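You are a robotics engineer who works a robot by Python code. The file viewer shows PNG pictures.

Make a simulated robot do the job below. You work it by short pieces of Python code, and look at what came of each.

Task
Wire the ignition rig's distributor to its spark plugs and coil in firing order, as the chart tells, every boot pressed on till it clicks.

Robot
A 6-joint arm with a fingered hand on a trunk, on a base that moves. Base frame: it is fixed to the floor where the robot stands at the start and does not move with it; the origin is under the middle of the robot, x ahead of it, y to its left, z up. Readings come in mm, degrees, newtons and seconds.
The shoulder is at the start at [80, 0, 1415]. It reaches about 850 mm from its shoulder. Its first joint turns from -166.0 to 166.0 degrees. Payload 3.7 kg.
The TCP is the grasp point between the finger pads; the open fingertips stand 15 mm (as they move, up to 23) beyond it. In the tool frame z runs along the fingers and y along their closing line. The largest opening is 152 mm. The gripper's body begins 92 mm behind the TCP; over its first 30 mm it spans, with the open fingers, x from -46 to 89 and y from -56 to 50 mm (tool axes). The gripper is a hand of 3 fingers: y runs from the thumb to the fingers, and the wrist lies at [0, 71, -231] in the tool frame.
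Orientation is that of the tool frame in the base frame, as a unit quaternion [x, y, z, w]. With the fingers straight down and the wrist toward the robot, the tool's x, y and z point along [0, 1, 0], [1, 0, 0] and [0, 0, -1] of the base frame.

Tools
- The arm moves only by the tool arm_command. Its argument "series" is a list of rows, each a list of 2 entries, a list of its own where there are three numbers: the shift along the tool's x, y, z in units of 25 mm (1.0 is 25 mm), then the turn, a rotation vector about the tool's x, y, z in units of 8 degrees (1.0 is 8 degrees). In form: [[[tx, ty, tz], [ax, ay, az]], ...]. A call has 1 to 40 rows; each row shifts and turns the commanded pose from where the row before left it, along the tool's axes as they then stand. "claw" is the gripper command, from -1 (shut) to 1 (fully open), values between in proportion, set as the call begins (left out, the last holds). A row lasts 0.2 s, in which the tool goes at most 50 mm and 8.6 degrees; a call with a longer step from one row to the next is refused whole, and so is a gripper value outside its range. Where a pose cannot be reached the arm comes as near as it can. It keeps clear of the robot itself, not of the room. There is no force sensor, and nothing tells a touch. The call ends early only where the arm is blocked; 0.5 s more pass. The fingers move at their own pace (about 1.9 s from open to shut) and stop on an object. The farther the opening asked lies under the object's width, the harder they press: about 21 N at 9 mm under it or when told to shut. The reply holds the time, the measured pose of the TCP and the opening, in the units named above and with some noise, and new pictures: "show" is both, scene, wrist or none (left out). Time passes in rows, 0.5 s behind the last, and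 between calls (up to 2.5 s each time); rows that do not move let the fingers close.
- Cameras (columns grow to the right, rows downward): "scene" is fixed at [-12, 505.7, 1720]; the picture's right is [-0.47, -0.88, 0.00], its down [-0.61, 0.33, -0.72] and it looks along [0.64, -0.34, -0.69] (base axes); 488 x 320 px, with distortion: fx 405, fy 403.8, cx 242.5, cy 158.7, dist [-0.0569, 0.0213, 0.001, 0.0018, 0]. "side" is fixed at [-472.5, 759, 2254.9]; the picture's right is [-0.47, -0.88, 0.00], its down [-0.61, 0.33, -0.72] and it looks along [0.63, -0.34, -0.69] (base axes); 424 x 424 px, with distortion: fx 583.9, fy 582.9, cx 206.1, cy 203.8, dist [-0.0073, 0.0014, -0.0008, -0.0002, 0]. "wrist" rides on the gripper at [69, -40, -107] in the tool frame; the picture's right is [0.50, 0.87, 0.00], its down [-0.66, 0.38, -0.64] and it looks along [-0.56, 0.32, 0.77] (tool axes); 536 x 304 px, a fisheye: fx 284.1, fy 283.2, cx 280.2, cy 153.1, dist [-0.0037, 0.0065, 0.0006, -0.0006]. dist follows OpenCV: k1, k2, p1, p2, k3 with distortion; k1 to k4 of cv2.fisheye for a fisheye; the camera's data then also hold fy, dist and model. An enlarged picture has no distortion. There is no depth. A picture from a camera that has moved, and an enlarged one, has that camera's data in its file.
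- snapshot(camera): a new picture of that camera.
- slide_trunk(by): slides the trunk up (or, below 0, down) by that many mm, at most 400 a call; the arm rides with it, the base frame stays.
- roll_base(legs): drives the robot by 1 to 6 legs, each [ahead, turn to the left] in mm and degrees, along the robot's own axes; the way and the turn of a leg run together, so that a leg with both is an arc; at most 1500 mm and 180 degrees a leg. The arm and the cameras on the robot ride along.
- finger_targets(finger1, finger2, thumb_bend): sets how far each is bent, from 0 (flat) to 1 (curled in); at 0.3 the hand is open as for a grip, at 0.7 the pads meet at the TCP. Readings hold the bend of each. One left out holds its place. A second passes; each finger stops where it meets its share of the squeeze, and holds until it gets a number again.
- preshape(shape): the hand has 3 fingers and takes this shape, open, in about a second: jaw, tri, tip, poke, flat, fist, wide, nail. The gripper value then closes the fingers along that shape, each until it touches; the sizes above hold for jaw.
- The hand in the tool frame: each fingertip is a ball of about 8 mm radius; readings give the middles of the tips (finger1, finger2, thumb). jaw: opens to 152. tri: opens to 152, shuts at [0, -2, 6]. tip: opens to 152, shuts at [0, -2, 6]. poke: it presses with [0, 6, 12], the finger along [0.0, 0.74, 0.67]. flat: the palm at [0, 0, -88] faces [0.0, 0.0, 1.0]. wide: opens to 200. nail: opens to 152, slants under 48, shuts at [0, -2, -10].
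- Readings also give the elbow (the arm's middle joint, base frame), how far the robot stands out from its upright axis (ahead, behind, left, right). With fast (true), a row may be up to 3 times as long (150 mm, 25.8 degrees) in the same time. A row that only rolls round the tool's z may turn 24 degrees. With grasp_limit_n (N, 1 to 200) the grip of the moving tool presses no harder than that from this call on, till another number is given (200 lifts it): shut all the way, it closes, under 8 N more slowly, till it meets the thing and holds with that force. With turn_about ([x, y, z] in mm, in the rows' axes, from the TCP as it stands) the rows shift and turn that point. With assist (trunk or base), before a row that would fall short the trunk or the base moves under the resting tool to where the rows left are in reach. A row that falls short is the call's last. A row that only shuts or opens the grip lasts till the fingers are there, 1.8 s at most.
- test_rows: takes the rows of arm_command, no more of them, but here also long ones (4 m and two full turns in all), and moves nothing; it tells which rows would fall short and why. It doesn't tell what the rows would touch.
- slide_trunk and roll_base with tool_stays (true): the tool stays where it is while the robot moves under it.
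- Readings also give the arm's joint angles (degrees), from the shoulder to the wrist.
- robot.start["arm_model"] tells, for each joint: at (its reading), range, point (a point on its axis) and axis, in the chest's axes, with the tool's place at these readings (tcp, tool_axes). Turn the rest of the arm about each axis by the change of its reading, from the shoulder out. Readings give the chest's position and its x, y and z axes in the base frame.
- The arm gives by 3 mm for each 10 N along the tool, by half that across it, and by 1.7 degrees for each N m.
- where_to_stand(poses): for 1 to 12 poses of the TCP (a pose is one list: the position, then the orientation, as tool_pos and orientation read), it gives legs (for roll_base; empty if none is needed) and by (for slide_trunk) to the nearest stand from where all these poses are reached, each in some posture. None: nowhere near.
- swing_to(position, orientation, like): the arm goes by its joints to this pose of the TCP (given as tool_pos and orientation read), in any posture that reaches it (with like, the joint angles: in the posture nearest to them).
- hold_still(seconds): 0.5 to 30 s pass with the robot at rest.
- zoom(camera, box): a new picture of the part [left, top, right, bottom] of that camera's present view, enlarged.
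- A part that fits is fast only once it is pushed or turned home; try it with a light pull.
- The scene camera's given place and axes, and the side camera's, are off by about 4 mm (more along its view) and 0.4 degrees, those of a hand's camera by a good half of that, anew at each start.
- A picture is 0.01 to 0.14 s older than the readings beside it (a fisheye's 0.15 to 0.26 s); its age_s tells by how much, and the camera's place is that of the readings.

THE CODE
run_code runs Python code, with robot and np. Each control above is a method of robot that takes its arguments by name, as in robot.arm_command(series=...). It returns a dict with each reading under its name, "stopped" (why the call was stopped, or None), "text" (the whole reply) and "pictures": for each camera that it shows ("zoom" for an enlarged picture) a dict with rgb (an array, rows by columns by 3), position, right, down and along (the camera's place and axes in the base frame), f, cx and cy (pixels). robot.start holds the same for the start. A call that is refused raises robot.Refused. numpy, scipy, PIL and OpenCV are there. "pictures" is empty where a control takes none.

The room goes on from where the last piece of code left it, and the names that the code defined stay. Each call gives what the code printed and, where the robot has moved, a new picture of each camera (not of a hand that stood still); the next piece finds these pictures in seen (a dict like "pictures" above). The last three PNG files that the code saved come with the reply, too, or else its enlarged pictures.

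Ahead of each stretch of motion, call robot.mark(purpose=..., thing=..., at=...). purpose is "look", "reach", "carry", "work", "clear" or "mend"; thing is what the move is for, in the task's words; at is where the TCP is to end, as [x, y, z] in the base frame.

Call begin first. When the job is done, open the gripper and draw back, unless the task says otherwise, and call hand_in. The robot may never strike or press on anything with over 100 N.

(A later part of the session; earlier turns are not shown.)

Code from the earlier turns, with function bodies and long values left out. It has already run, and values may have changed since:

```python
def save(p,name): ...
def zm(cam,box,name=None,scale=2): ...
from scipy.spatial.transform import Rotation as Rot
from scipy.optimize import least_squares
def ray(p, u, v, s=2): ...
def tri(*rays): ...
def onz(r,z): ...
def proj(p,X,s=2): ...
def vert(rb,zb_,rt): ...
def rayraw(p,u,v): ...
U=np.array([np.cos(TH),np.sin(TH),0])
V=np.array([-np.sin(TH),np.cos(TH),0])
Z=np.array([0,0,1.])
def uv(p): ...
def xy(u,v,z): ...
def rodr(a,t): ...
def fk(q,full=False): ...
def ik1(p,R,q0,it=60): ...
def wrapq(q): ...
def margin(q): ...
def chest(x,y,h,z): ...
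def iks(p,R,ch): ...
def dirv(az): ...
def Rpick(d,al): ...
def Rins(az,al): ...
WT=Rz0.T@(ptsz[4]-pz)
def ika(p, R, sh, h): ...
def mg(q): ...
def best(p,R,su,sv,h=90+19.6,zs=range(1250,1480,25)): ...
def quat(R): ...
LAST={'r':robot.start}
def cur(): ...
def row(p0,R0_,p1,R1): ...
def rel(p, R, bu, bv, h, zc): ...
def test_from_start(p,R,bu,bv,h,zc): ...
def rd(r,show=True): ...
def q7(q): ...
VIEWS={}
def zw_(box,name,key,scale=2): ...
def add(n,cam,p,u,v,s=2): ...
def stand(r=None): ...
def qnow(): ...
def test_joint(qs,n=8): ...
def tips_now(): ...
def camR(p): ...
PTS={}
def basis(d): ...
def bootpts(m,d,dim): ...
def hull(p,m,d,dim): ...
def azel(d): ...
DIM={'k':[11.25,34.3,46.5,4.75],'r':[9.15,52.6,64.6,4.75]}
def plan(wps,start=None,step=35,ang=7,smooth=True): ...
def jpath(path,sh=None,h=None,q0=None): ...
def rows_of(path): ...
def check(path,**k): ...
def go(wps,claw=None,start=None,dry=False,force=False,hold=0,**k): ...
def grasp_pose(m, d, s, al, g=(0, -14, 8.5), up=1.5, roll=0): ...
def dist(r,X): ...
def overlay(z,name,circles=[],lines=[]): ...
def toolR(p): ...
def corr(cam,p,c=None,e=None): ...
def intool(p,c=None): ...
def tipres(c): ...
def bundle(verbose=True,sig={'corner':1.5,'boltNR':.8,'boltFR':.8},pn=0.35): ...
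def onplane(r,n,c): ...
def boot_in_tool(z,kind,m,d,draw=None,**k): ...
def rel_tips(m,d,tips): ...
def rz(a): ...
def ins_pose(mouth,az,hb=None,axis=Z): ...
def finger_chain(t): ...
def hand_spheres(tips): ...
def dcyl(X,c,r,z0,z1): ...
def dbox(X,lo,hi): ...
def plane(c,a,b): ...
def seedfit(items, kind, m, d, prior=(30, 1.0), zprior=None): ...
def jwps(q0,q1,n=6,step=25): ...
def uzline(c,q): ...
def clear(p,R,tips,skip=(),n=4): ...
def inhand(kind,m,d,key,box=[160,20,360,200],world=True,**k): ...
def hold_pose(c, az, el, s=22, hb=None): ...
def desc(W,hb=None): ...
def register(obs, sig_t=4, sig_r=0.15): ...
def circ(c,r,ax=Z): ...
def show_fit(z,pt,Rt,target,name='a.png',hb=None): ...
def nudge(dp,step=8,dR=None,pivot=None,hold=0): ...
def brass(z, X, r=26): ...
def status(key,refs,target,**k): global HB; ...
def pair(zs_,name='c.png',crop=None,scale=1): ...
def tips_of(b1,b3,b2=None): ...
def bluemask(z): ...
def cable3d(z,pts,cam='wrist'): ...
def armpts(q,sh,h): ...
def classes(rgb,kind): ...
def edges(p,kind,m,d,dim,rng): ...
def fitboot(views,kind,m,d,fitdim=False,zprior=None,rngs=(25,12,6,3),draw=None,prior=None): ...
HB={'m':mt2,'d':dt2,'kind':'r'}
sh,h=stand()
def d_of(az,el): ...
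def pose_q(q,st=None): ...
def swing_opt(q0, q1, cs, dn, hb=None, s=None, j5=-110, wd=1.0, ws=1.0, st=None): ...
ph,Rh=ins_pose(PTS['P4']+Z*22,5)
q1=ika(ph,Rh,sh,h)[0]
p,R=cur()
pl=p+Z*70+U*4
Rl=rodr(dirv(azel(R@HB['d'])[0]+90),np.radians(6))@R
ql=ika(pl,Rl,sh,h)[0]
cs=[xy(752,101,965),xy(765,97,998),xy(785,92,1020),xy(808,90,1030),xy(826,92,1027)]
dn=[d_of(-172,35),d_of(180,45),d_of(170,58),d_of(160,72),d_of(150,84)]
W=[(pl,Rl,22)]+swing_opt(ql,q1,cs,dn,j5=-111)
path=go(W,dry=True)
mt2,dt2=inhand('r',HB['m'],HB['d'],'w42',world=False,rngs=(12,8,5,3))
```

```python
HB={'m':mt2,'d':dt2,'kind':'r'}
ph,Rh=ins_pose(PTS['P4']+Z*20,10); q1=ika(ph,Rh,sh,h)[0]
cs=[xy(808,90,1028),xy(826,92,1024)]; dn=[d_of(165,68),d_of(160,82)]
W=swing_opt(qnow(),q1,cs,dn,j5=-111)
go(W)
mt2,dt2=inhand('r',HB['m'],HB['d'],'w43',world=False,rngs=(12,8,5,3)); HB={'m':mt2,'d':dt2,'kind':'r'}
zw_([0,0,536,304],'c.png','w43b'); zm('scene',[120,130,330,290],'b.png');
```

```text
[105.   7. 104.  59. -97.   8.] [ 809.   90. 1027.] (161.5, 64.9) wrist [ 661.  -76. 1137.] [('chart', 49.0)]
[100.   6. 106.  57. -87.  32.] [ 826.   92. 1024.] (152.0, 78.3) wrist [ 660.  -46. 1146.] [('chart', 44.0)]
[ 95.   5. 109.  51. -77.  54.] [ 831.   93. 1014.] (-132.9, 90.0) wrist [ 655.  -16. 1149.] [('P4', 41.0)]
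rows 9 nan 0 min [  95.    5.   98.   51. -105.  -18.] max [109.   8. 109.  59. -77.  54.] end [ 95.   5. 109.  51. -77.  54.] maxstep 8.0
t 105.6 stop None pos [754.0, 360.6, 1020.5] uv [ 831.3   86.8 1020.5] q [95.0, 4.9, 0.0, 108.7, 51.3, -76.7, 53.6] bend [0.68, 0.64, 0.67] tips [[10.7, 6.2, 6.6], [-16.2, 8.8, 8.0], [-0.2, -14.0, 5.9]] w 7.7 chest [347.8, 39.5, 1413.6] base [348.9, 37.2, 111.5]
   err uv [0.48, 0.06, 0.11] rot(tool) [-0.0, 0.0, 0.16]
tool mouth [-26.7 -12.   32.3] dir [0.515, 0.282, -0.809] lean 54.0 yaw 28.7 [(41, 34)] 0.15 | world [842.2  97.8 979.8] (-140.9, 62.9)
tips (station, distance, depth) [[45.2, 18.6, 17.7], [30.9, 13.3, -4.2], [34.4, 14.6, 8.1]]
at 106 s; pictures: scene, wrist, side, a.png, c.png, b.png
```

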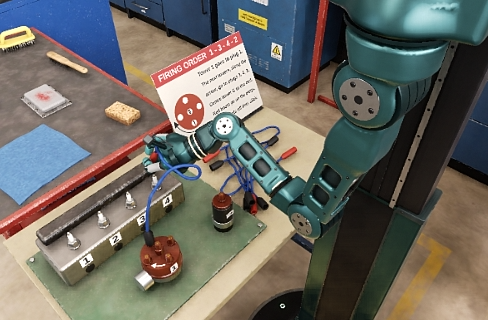

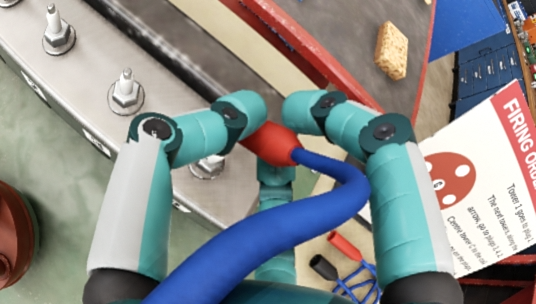

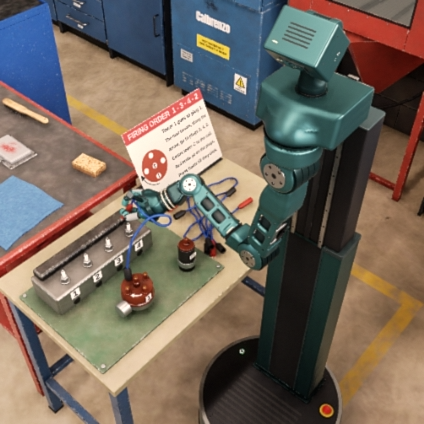

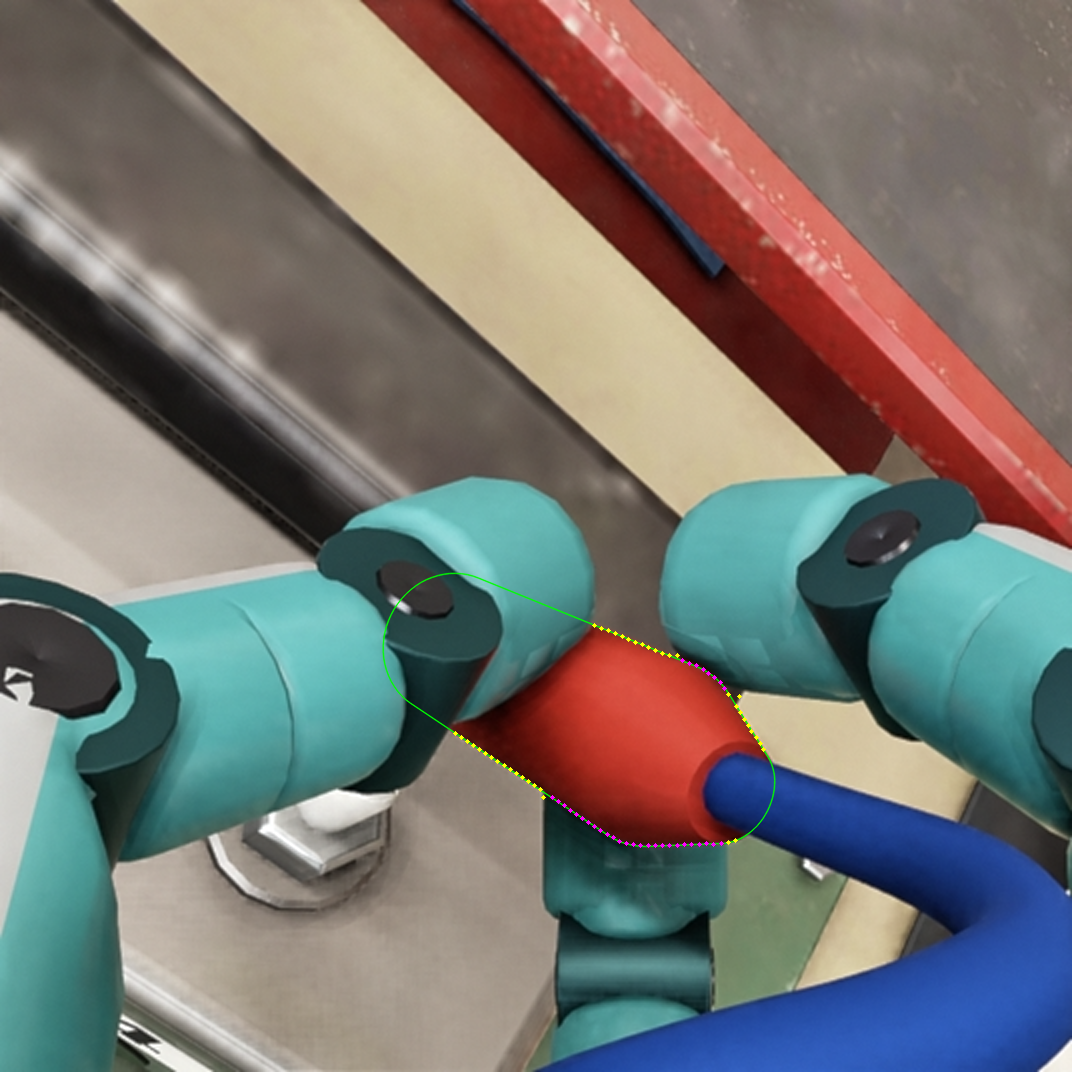

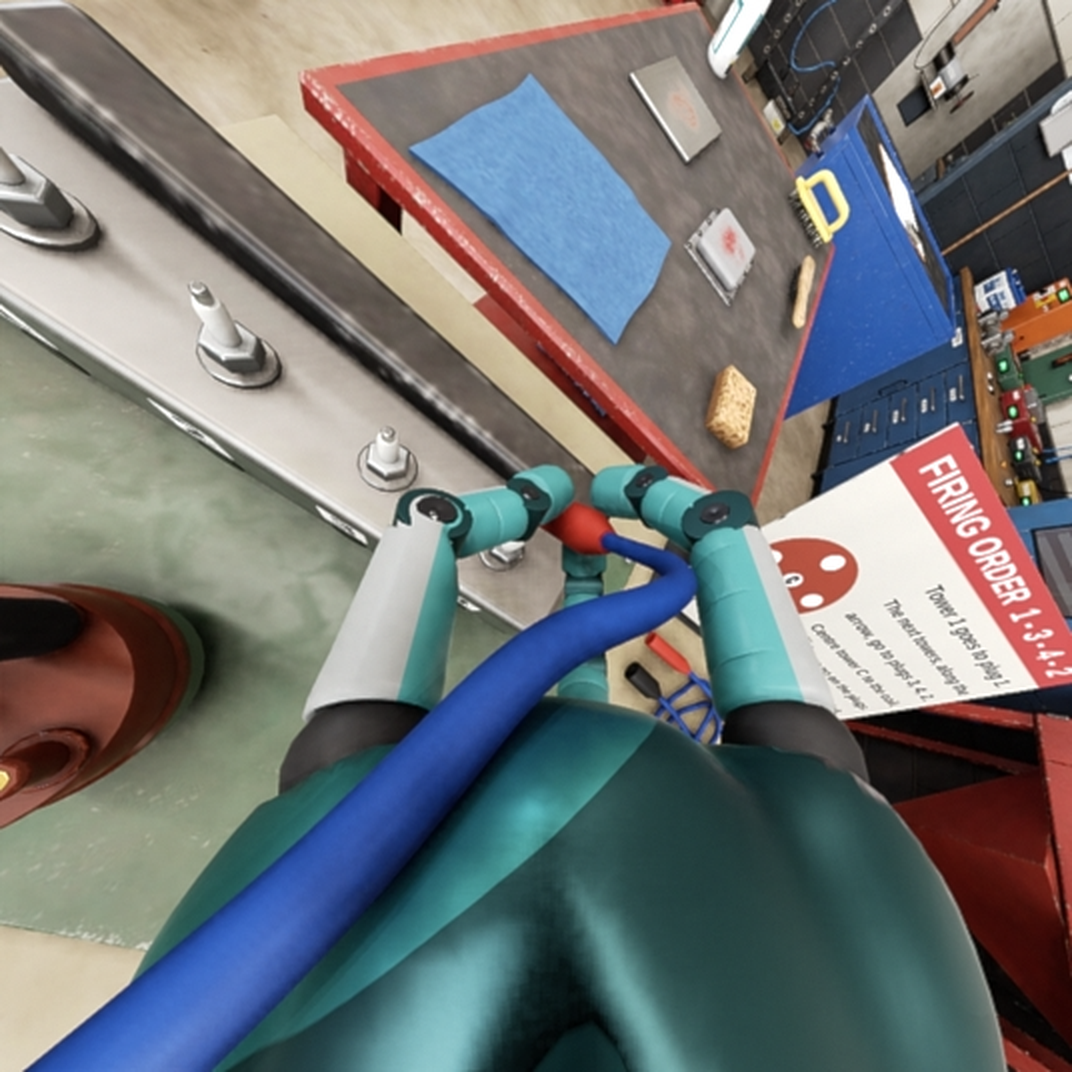

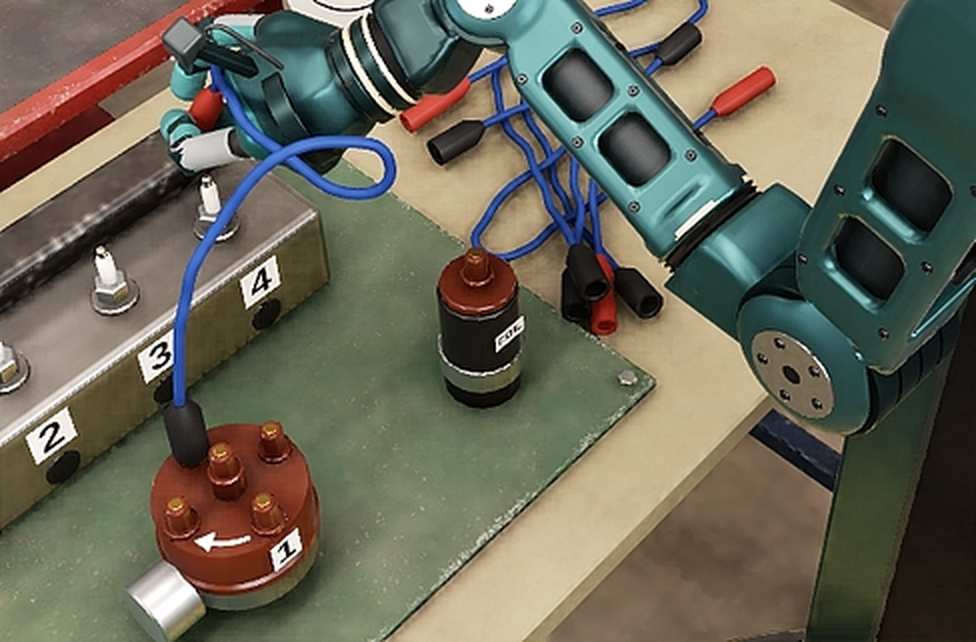

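```python
p,R=cur(); print(azel(R[:,2]))
for az in (-15,0,15,30,45,60):
    pi_,Ri=ins_pose(PTS['P4']-Z*36,az); p2,R2=ins_pose(PTS['P4']+Z*12,az); q=ika(pi_,Ri,sh,h); q2=ika(p2,R2,sh,h)
    print(az,q[0].round() if q else None,q2[0].round() if q2 else None,clear(pi_,Ri,LAST['r']['fingertips'],skip=('P4',),n=2),'rot from now',round(np.degrees(Rot.from_matrix(Ri@R.T).magnitude())),'spin',round(np.degrees(Rot.from_matrix(Ri@R.T).as_rotvec()[2])))
zm('scene',[150,130,240,200],'a.png'); zm('side',[115,190,185,250],'b.png'); zw_([200,120,420,304],'c.png','w43c');
```

```text
(10.0, -32.0)
-15 [ 83.  16.  98.  26. -87.  79.] [ 83.  19. 104.  26. -96.  83.] {'P4hex': 18.4, 'P3': 33.2} rot from now 29 spin -9
0 [ 87.  18.  96.  33. -95.  63.] [  87.   21.  102.   34. -103.   69.] {'P4hex': 18.4, 'cover': 34.2} rot from now 28 spin 5
15 [  91.   21.   91.   38. -104.   48.] [  91.   23.   98.   40. -111.   54.] {'P4hex': 18.4, 'cover': 34.9} rot from now 34 spin 20
30 [  94.   25.   84.   39. -112.   33.] [  94.   27.   91.   42. -119.   40.] {'P4hex': 18.4, 'cover': 32.4} rot from now 44 spin 35
45 [  95.   30.   75.   37. -119.   17.] [  95.   32.   82.   41. -126.   24.] {'P4hex': 18.4, 'cover': 30.2} rot from now 57 spin 50
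60 [  95.   36.   64.   31. -123.   -1.] [  95.   38.   72.   35. -131.    5.] {'P4hex': 18.4, 'cover': 28.0} rot from now 70 spin 64
at 106 s; pictures: a.png, b.png, c.png
```

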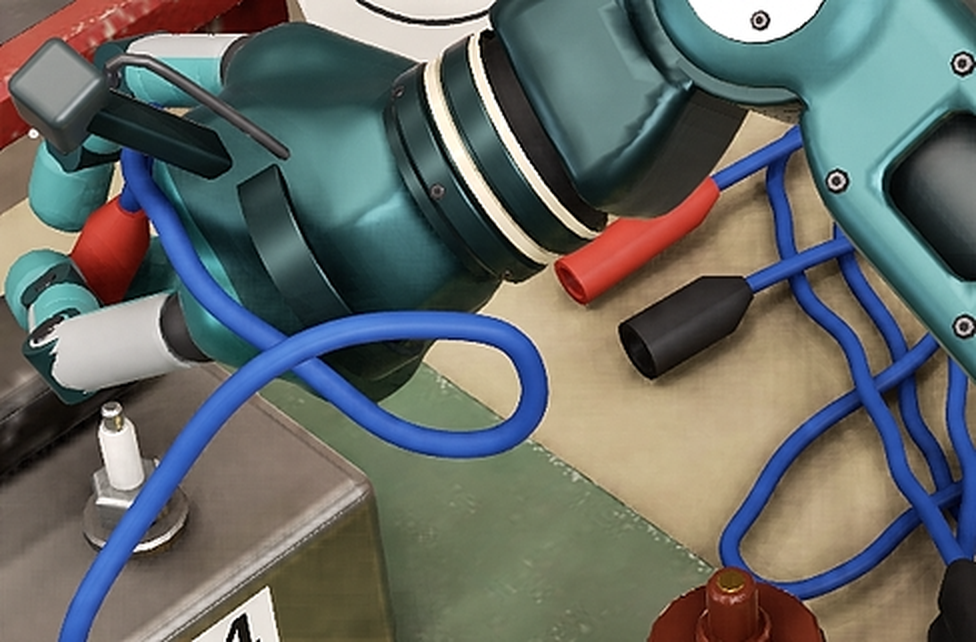

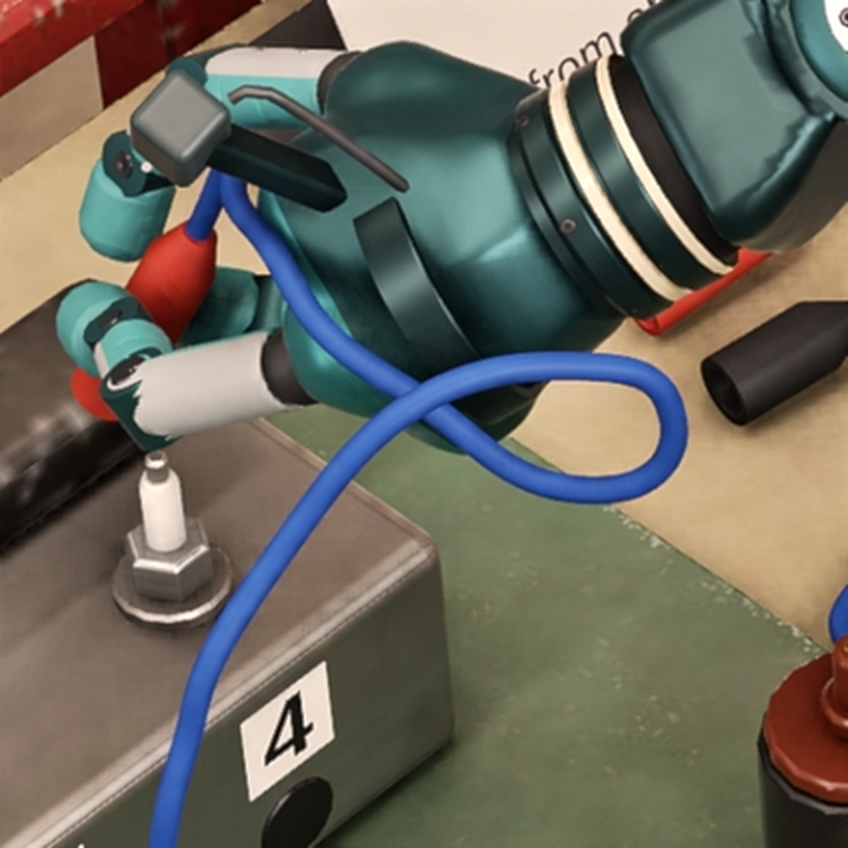

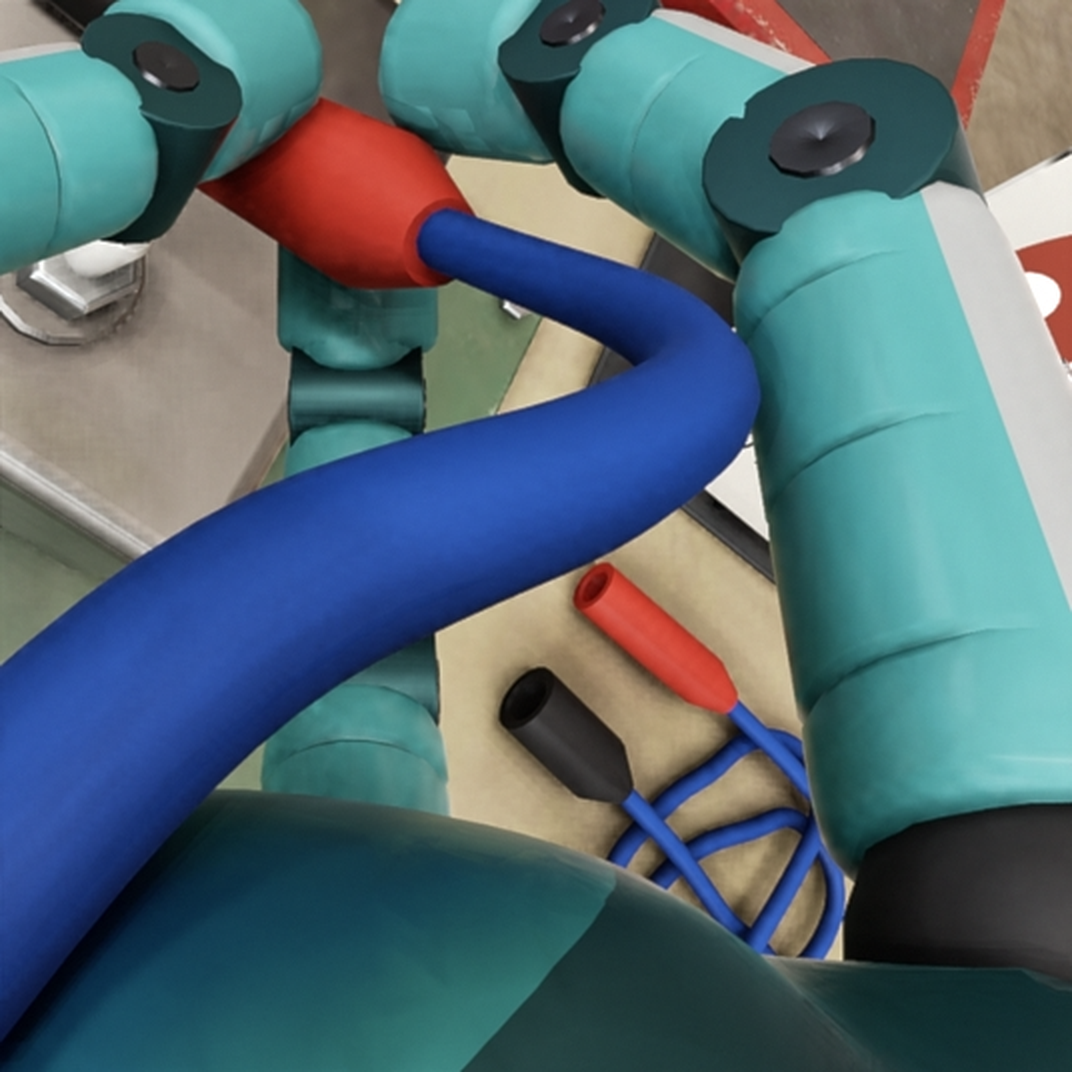

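```python
ph,Rh=ins_pose(PTS['P4']+Z*15,12)
go([(ph,Rh,10)],ang=6)
mt2,dt2=inhand('r',HB['m'],HB['d'],'w44',world=False,rngs=(12,8,5,3)); HB={'m':mt2,'d':dt2,'kind':'r'}
zs1=zm('scene',[145,150,185,195],'b.png'); zs2=zm('side',[115,195,155,240],'c.png')
```

```text
rows 6 nan 0 min [  90.    5.   99.   39. -110.   54.] max [ 95.  23. 109.  51. -77.  58.] end [  90.   23.   99.   39. -110.   58.] maxstep 6.0
t 107.4 stop None pos [755.5, 371.9, 1016.1] uv [ 836.5   96.9 1016.1] q [90.2, 23.3, 0.0, 98.9, 38.9, -110.4, 57.5] bend [0.68, 0.64, 0.67] tips [[10.7, 6.2, 6.6], [-16.2, 8.8, 8.0], [-0.2, -14.0, 5.9]] w 7.8 chest [348.1, 39.7, 1413.6] base [348.9, 37.2, 111.5]
   err uv [0.28, 1.07, -0.1] rot(tool) [0.09, -0.08, -0.39]
tool mouth [-26.  -12.4  32.5] dir [0.499, 0.285, -0.818] lean 54.9 yaw 29.7 [(40, 34)] 0.14 | world [832.7  94.3 972.9] (-143.8, 89.1)
tips (station, distance, depth) [[44.8, 18.8, 17.8], [31.0, 13.7, -4.4], [34.2, 14.4, 8.2]]
at 107 s; pictures: scene, wrist, side, a.png, b.png, c.png
```

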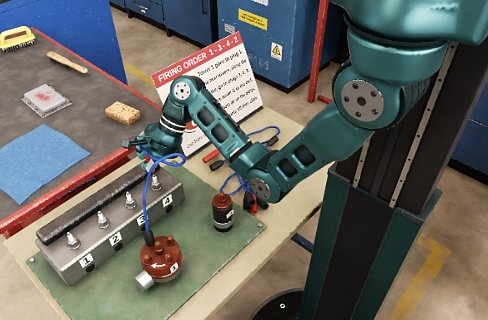

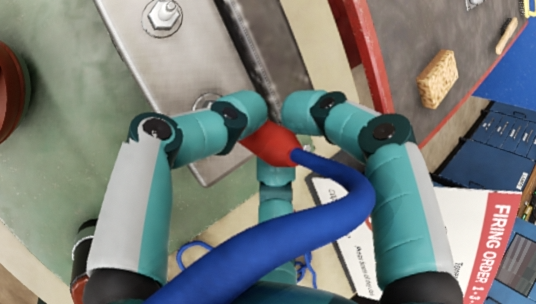

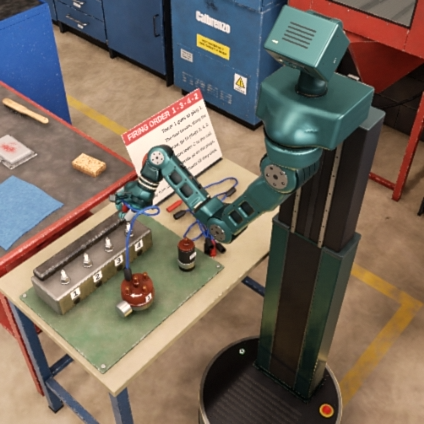

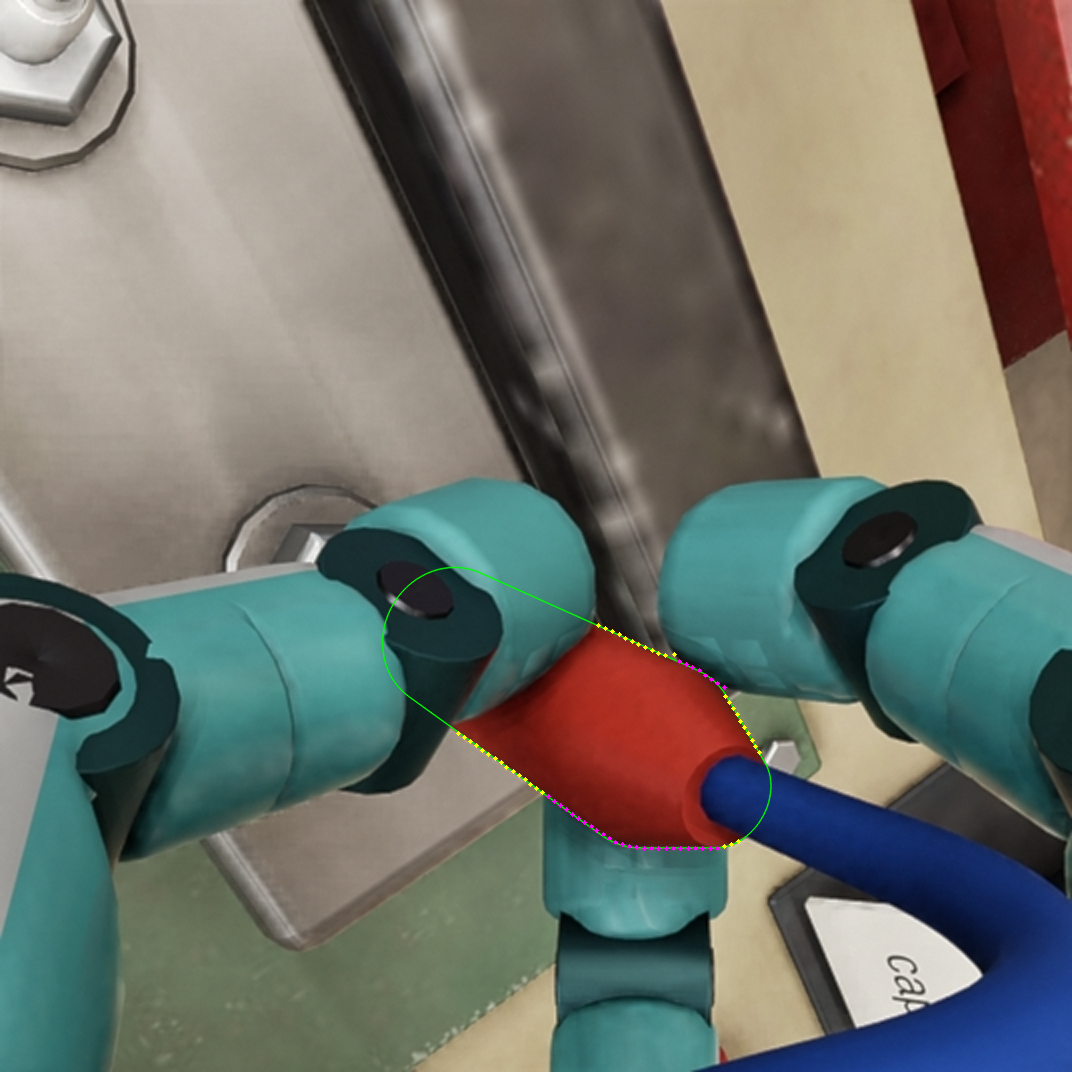

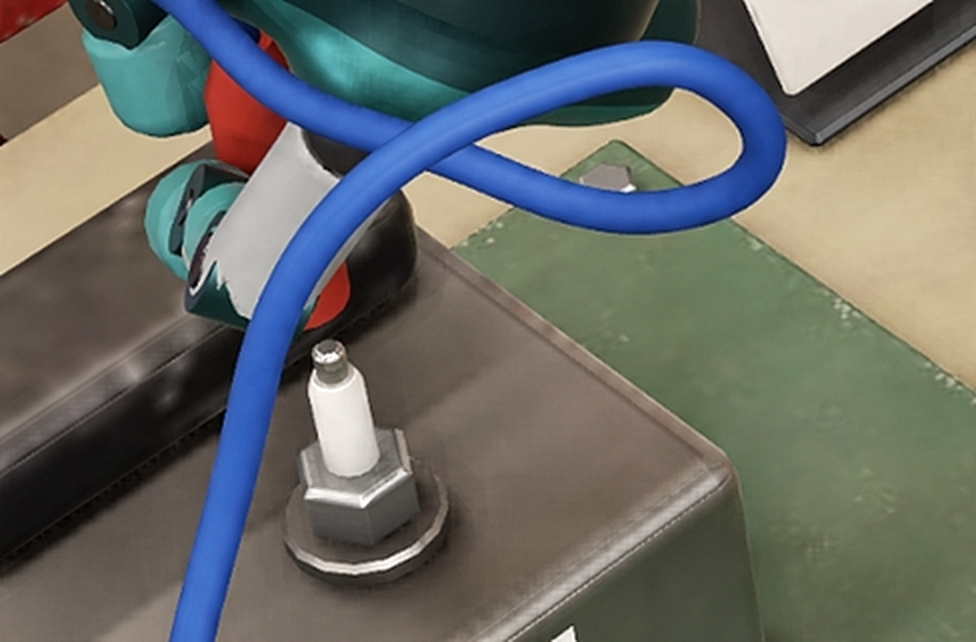

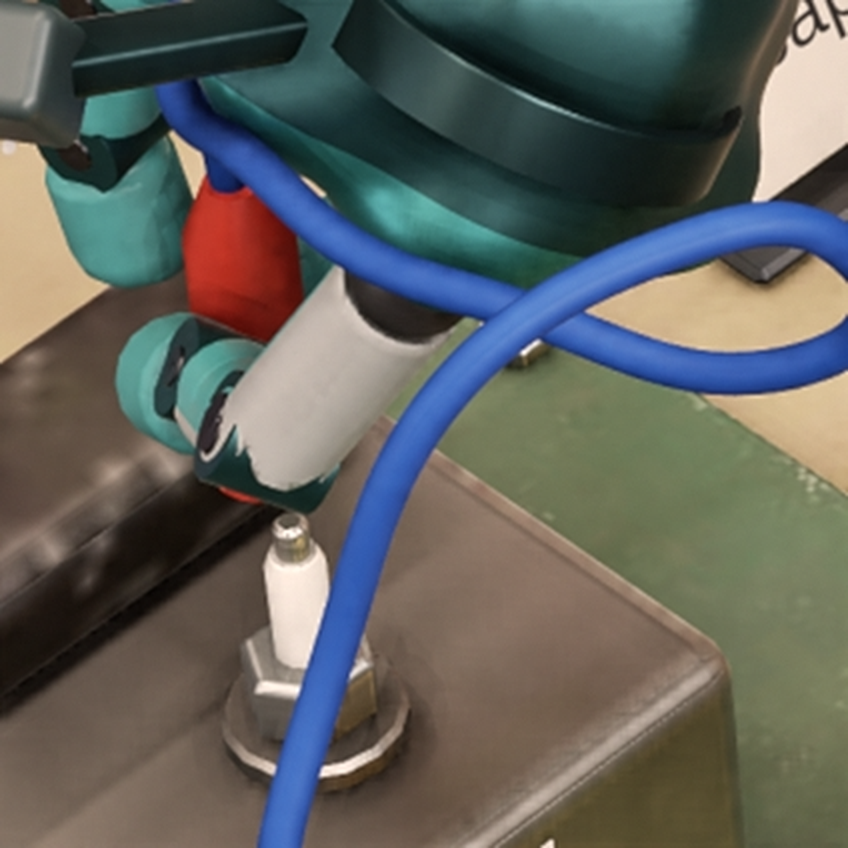

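```python
def plugcirc(T): return [circ(T,2.7),circ(T-Z*7,2.7),circ(T-Z*32,5.4)]
z=zw_([110,0,240,130],None,'w44b')
overlay(corr('wrist',z),'a.png',[],plugcirc(PTS['P3'])+[circ(PTS['P3']-Z*47,16),circ(PTS['P4']-Z*47,16)])
p,R=cur(); mw,dw=p+R@HB['m'],R@HB['d']
def bootlines(c,mw,dw,kind):
    return [circ(mw,DIM[kind][0],dw),circ(mw+dw*DIM[kind][1],DIM[kind][0],dw),circ(mw+dw*DIM[kind][2],4.75,dw)]
overlay(corr('scene',zs1),'b.png',[],plugcirc(PTS['P4'])+bootlines(None,mw,dw,'r'))
overlay(corr('side',zs2),'c.png',[],plugcirc(PTS['P4'])+bootlines(None,mw,dw,'r'))
```

```text
at 107 s; pictures: a.png, b.png, c.png
```

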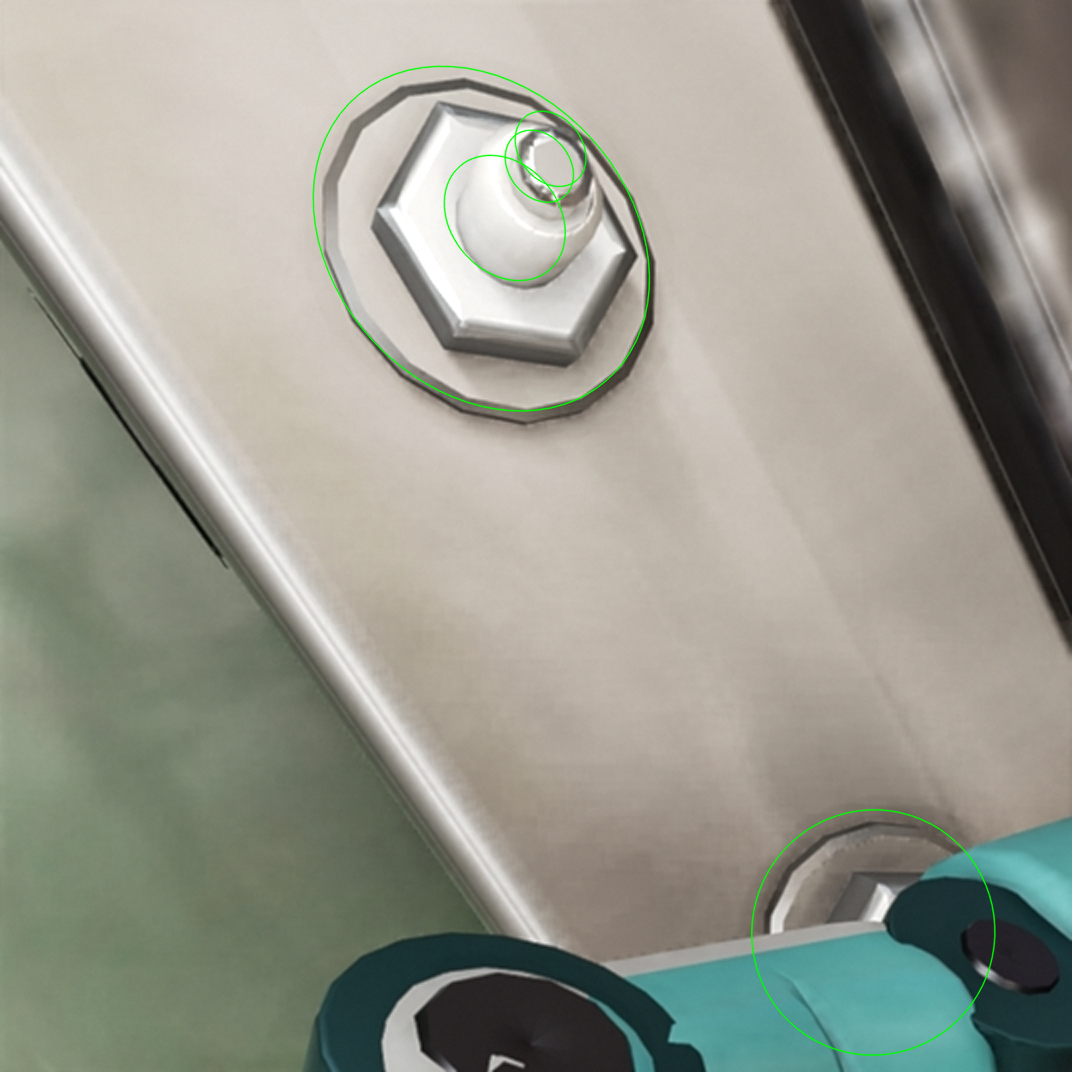

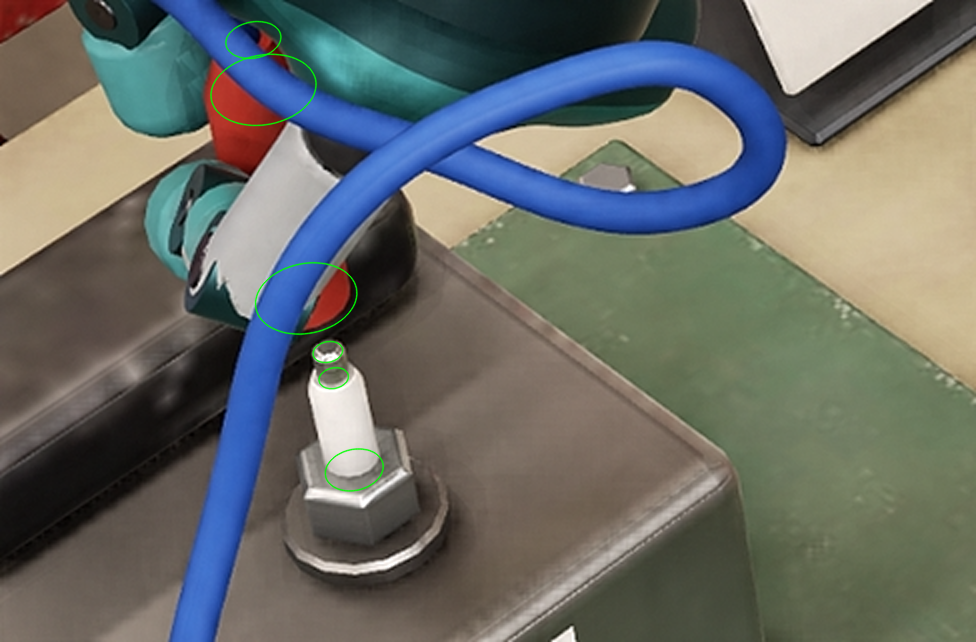

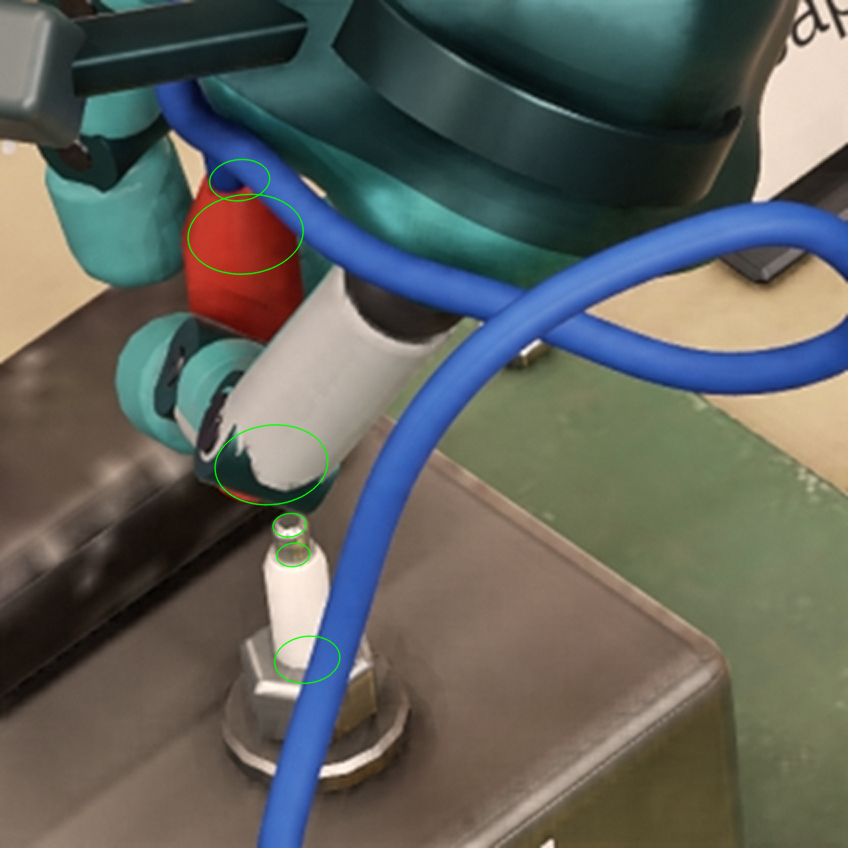

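```python
z=VIEWS['w44b']; c=corr('wrist',z)
w3=proj(c,PTS['P3']-Z*47); w4=proj(c,PTS['P4']-Z*47); print(w3,w4,proj(c,PTS['P3']))
pt,Rt=register([(z,'P3',556,164),(z,PTS['P3']-Z*47,*(w3+[7,11])),(z,PTS['P4']-Z*47,*(w4+[8,11]))],sig_t=2.5)
off=show_fit(VIEWS['w44'],pt,Rt,'P4','a.png')
mw,dw=pt+Rt@HB['m'],Rt@HB['d']
overlay(corr('scene',zs1),'b.png',[],plugcirc(PTS['P4'])+bootlines(None,mw,dw,'r'))
overlay(corr('side',zs2),'c.png',[],plugcirc(PTS['P4'])+bootlines(None,mw,dw,'r'))
```

```text
[488.6 243.9] [877.3 934.5] [550.4 148.6]
reg shift uv [0.28, 1.23, -1.42] rot [0.0, 0.06, -0.06] res [0.2, 0.09, 0.13]
mouth - top (uv): [0.75, 2.88, 13.57] axis tilt uv (deg) [-0.6, -0.6]
at 107 s; pictures: a.png, b.png, c.png
```

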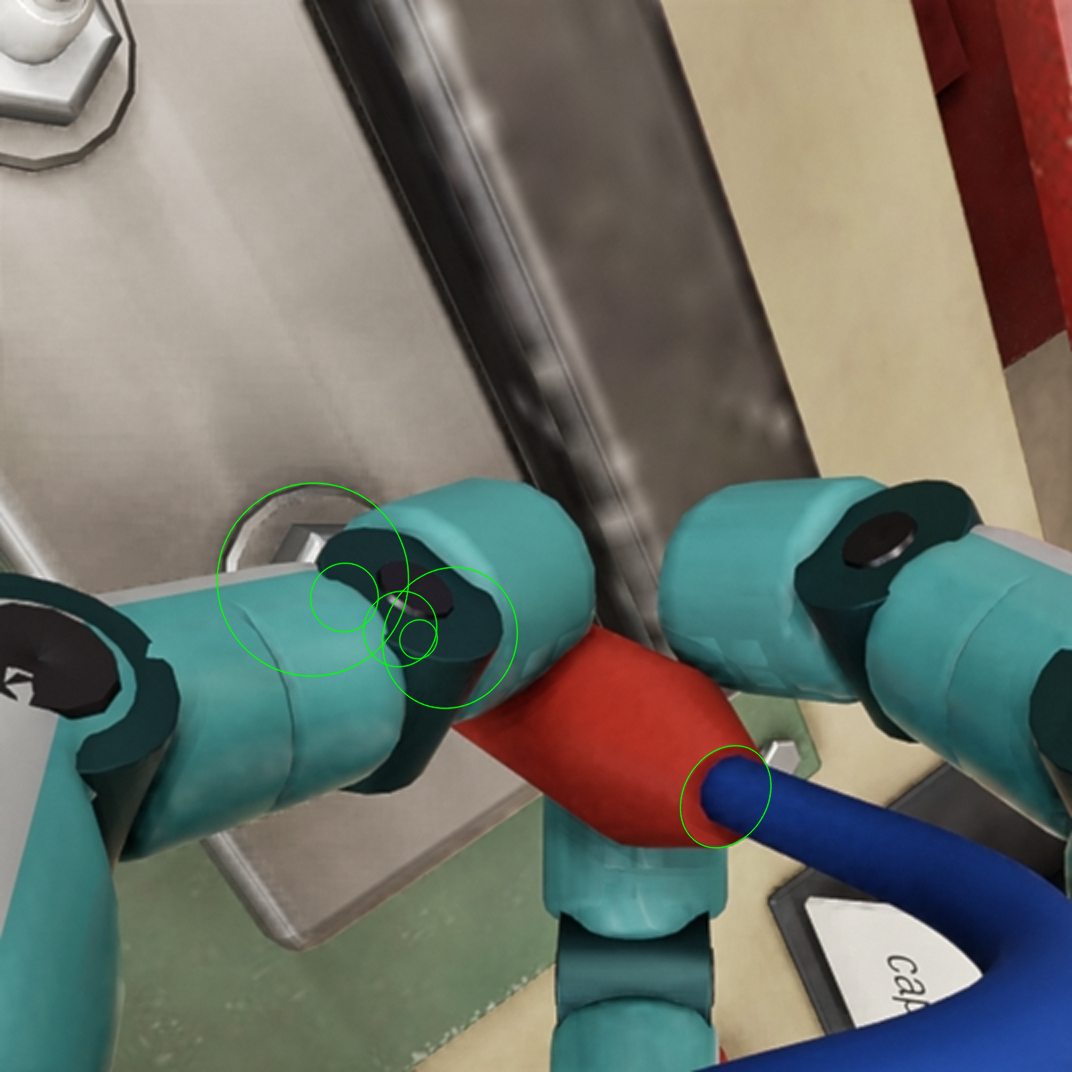

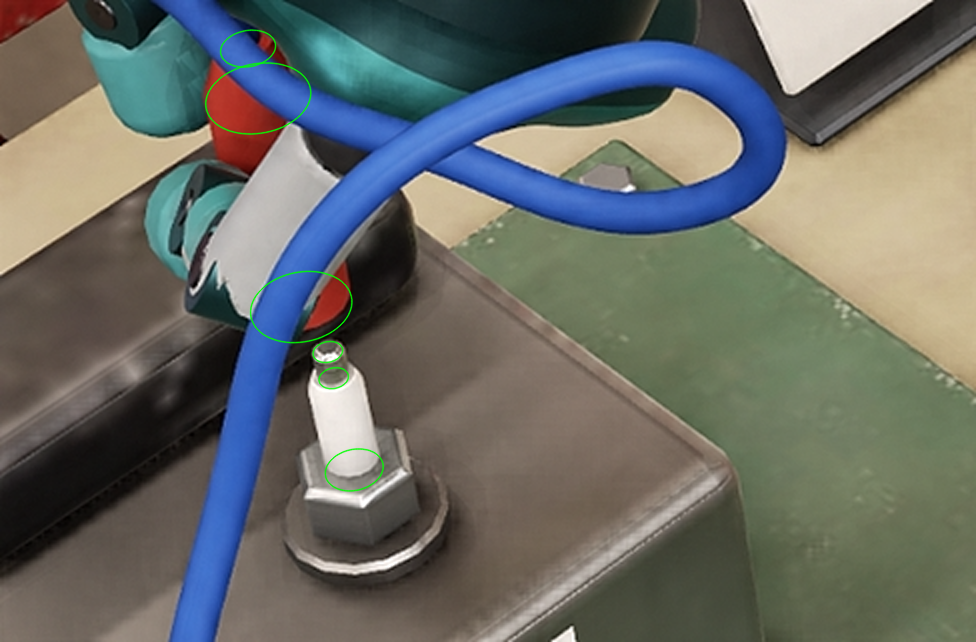

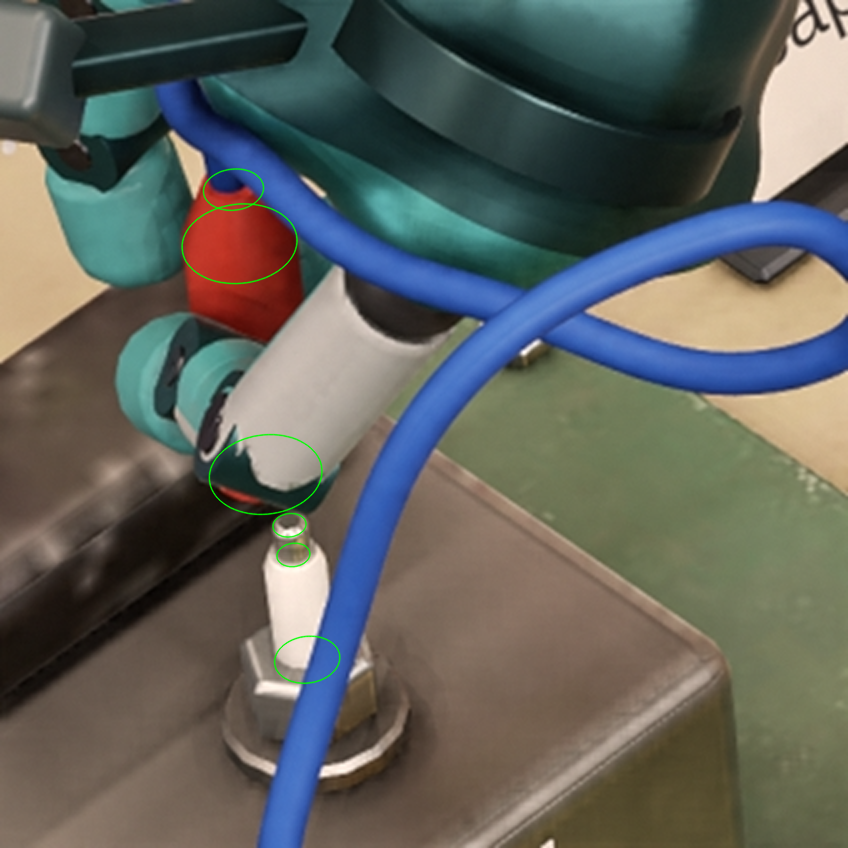

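```python
p,R=cur(); a=p-U*0.8-V*2.4-Z*10
go([(a,R,6),(a-Z*10,R,5)])
def plugview(key,tgt,ref,box=[110,0,240,130],sbox=[145,150,185,195]):
    global HB
    m,d=inhand(HB['kind'],HB['m'],HB['d'],key,world=False,rngs=(8,5,3)); HB={'m':m,'d':d,'kind':HB['kind']}
    z=zw_(box,None,key+'b'); p,R=cur(); mw,dw=p+R@m,R@d
    overlay(corr('wrist',z),'c.png',[],plugcirc(PTS[ref])+[circ(PTS[ref]-Z*47,16),circ(PTS[tgt]-Z*47,16)])
    s=zm('scene',sbox,None); overlay(corr('scene',s),'b.png',[],plugcirc(PTS[tgt])+bootlines(None,mw,dw,HB['kind']))
    print('raw mouth-top',uv(mw-PTS[tgt]).round(2),'ref px',proj(corr('wrist',z),PTS[ref]))
plugview('w45','P4','P3')
```

```text
rows 4 nan 0 min [  90.   22.   97.   38. -110.   55.] max [  90.   23.   99.   39. -108.   57.] end [  90.   22.   97.   38. -108.   55.] maxstep 1.0
t 108.6 stop None pos [755.9, 369.2, 996.0] uv [835.9  94.2 996. ] q [90.5, 21.9, 0.0, 96.4, 38.2, -107.3, 54.8] bend [0.68, 0.64, 0.67] tips [[10.7, 6.2, 6.6], [-16.2, 8.8, 8.0], [-0.2, -14.0, 5.9]] w 7.8 chest [347.8, 39.4, 1413.6] base [348.9, 37.2, 111.5]
   err uv [0.27, -0.28, -0.1] rot(tool) [-0.13, 0.1, 0.19]
tool mouth [-26.2 -12.1  32.5] dir [0.505, 0.281, -0.816] lean 54.7 yaw 29.1 [(37, 37)] 0.11 | world [832.3  91.3 952.8] (-162.4, 89.3)
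tips (station, distance, depth) [[44.9, 18.8, 17.8], [30.9, 13.5, -4.4], [34.3, 14.5, 8.1]]
raw mouth-top [ 0.1 -1.4 -5.1] ref px [566.8  51.4]
at 109 s; pictures: scene, wrist, side, a.png, c.png, b.png
```

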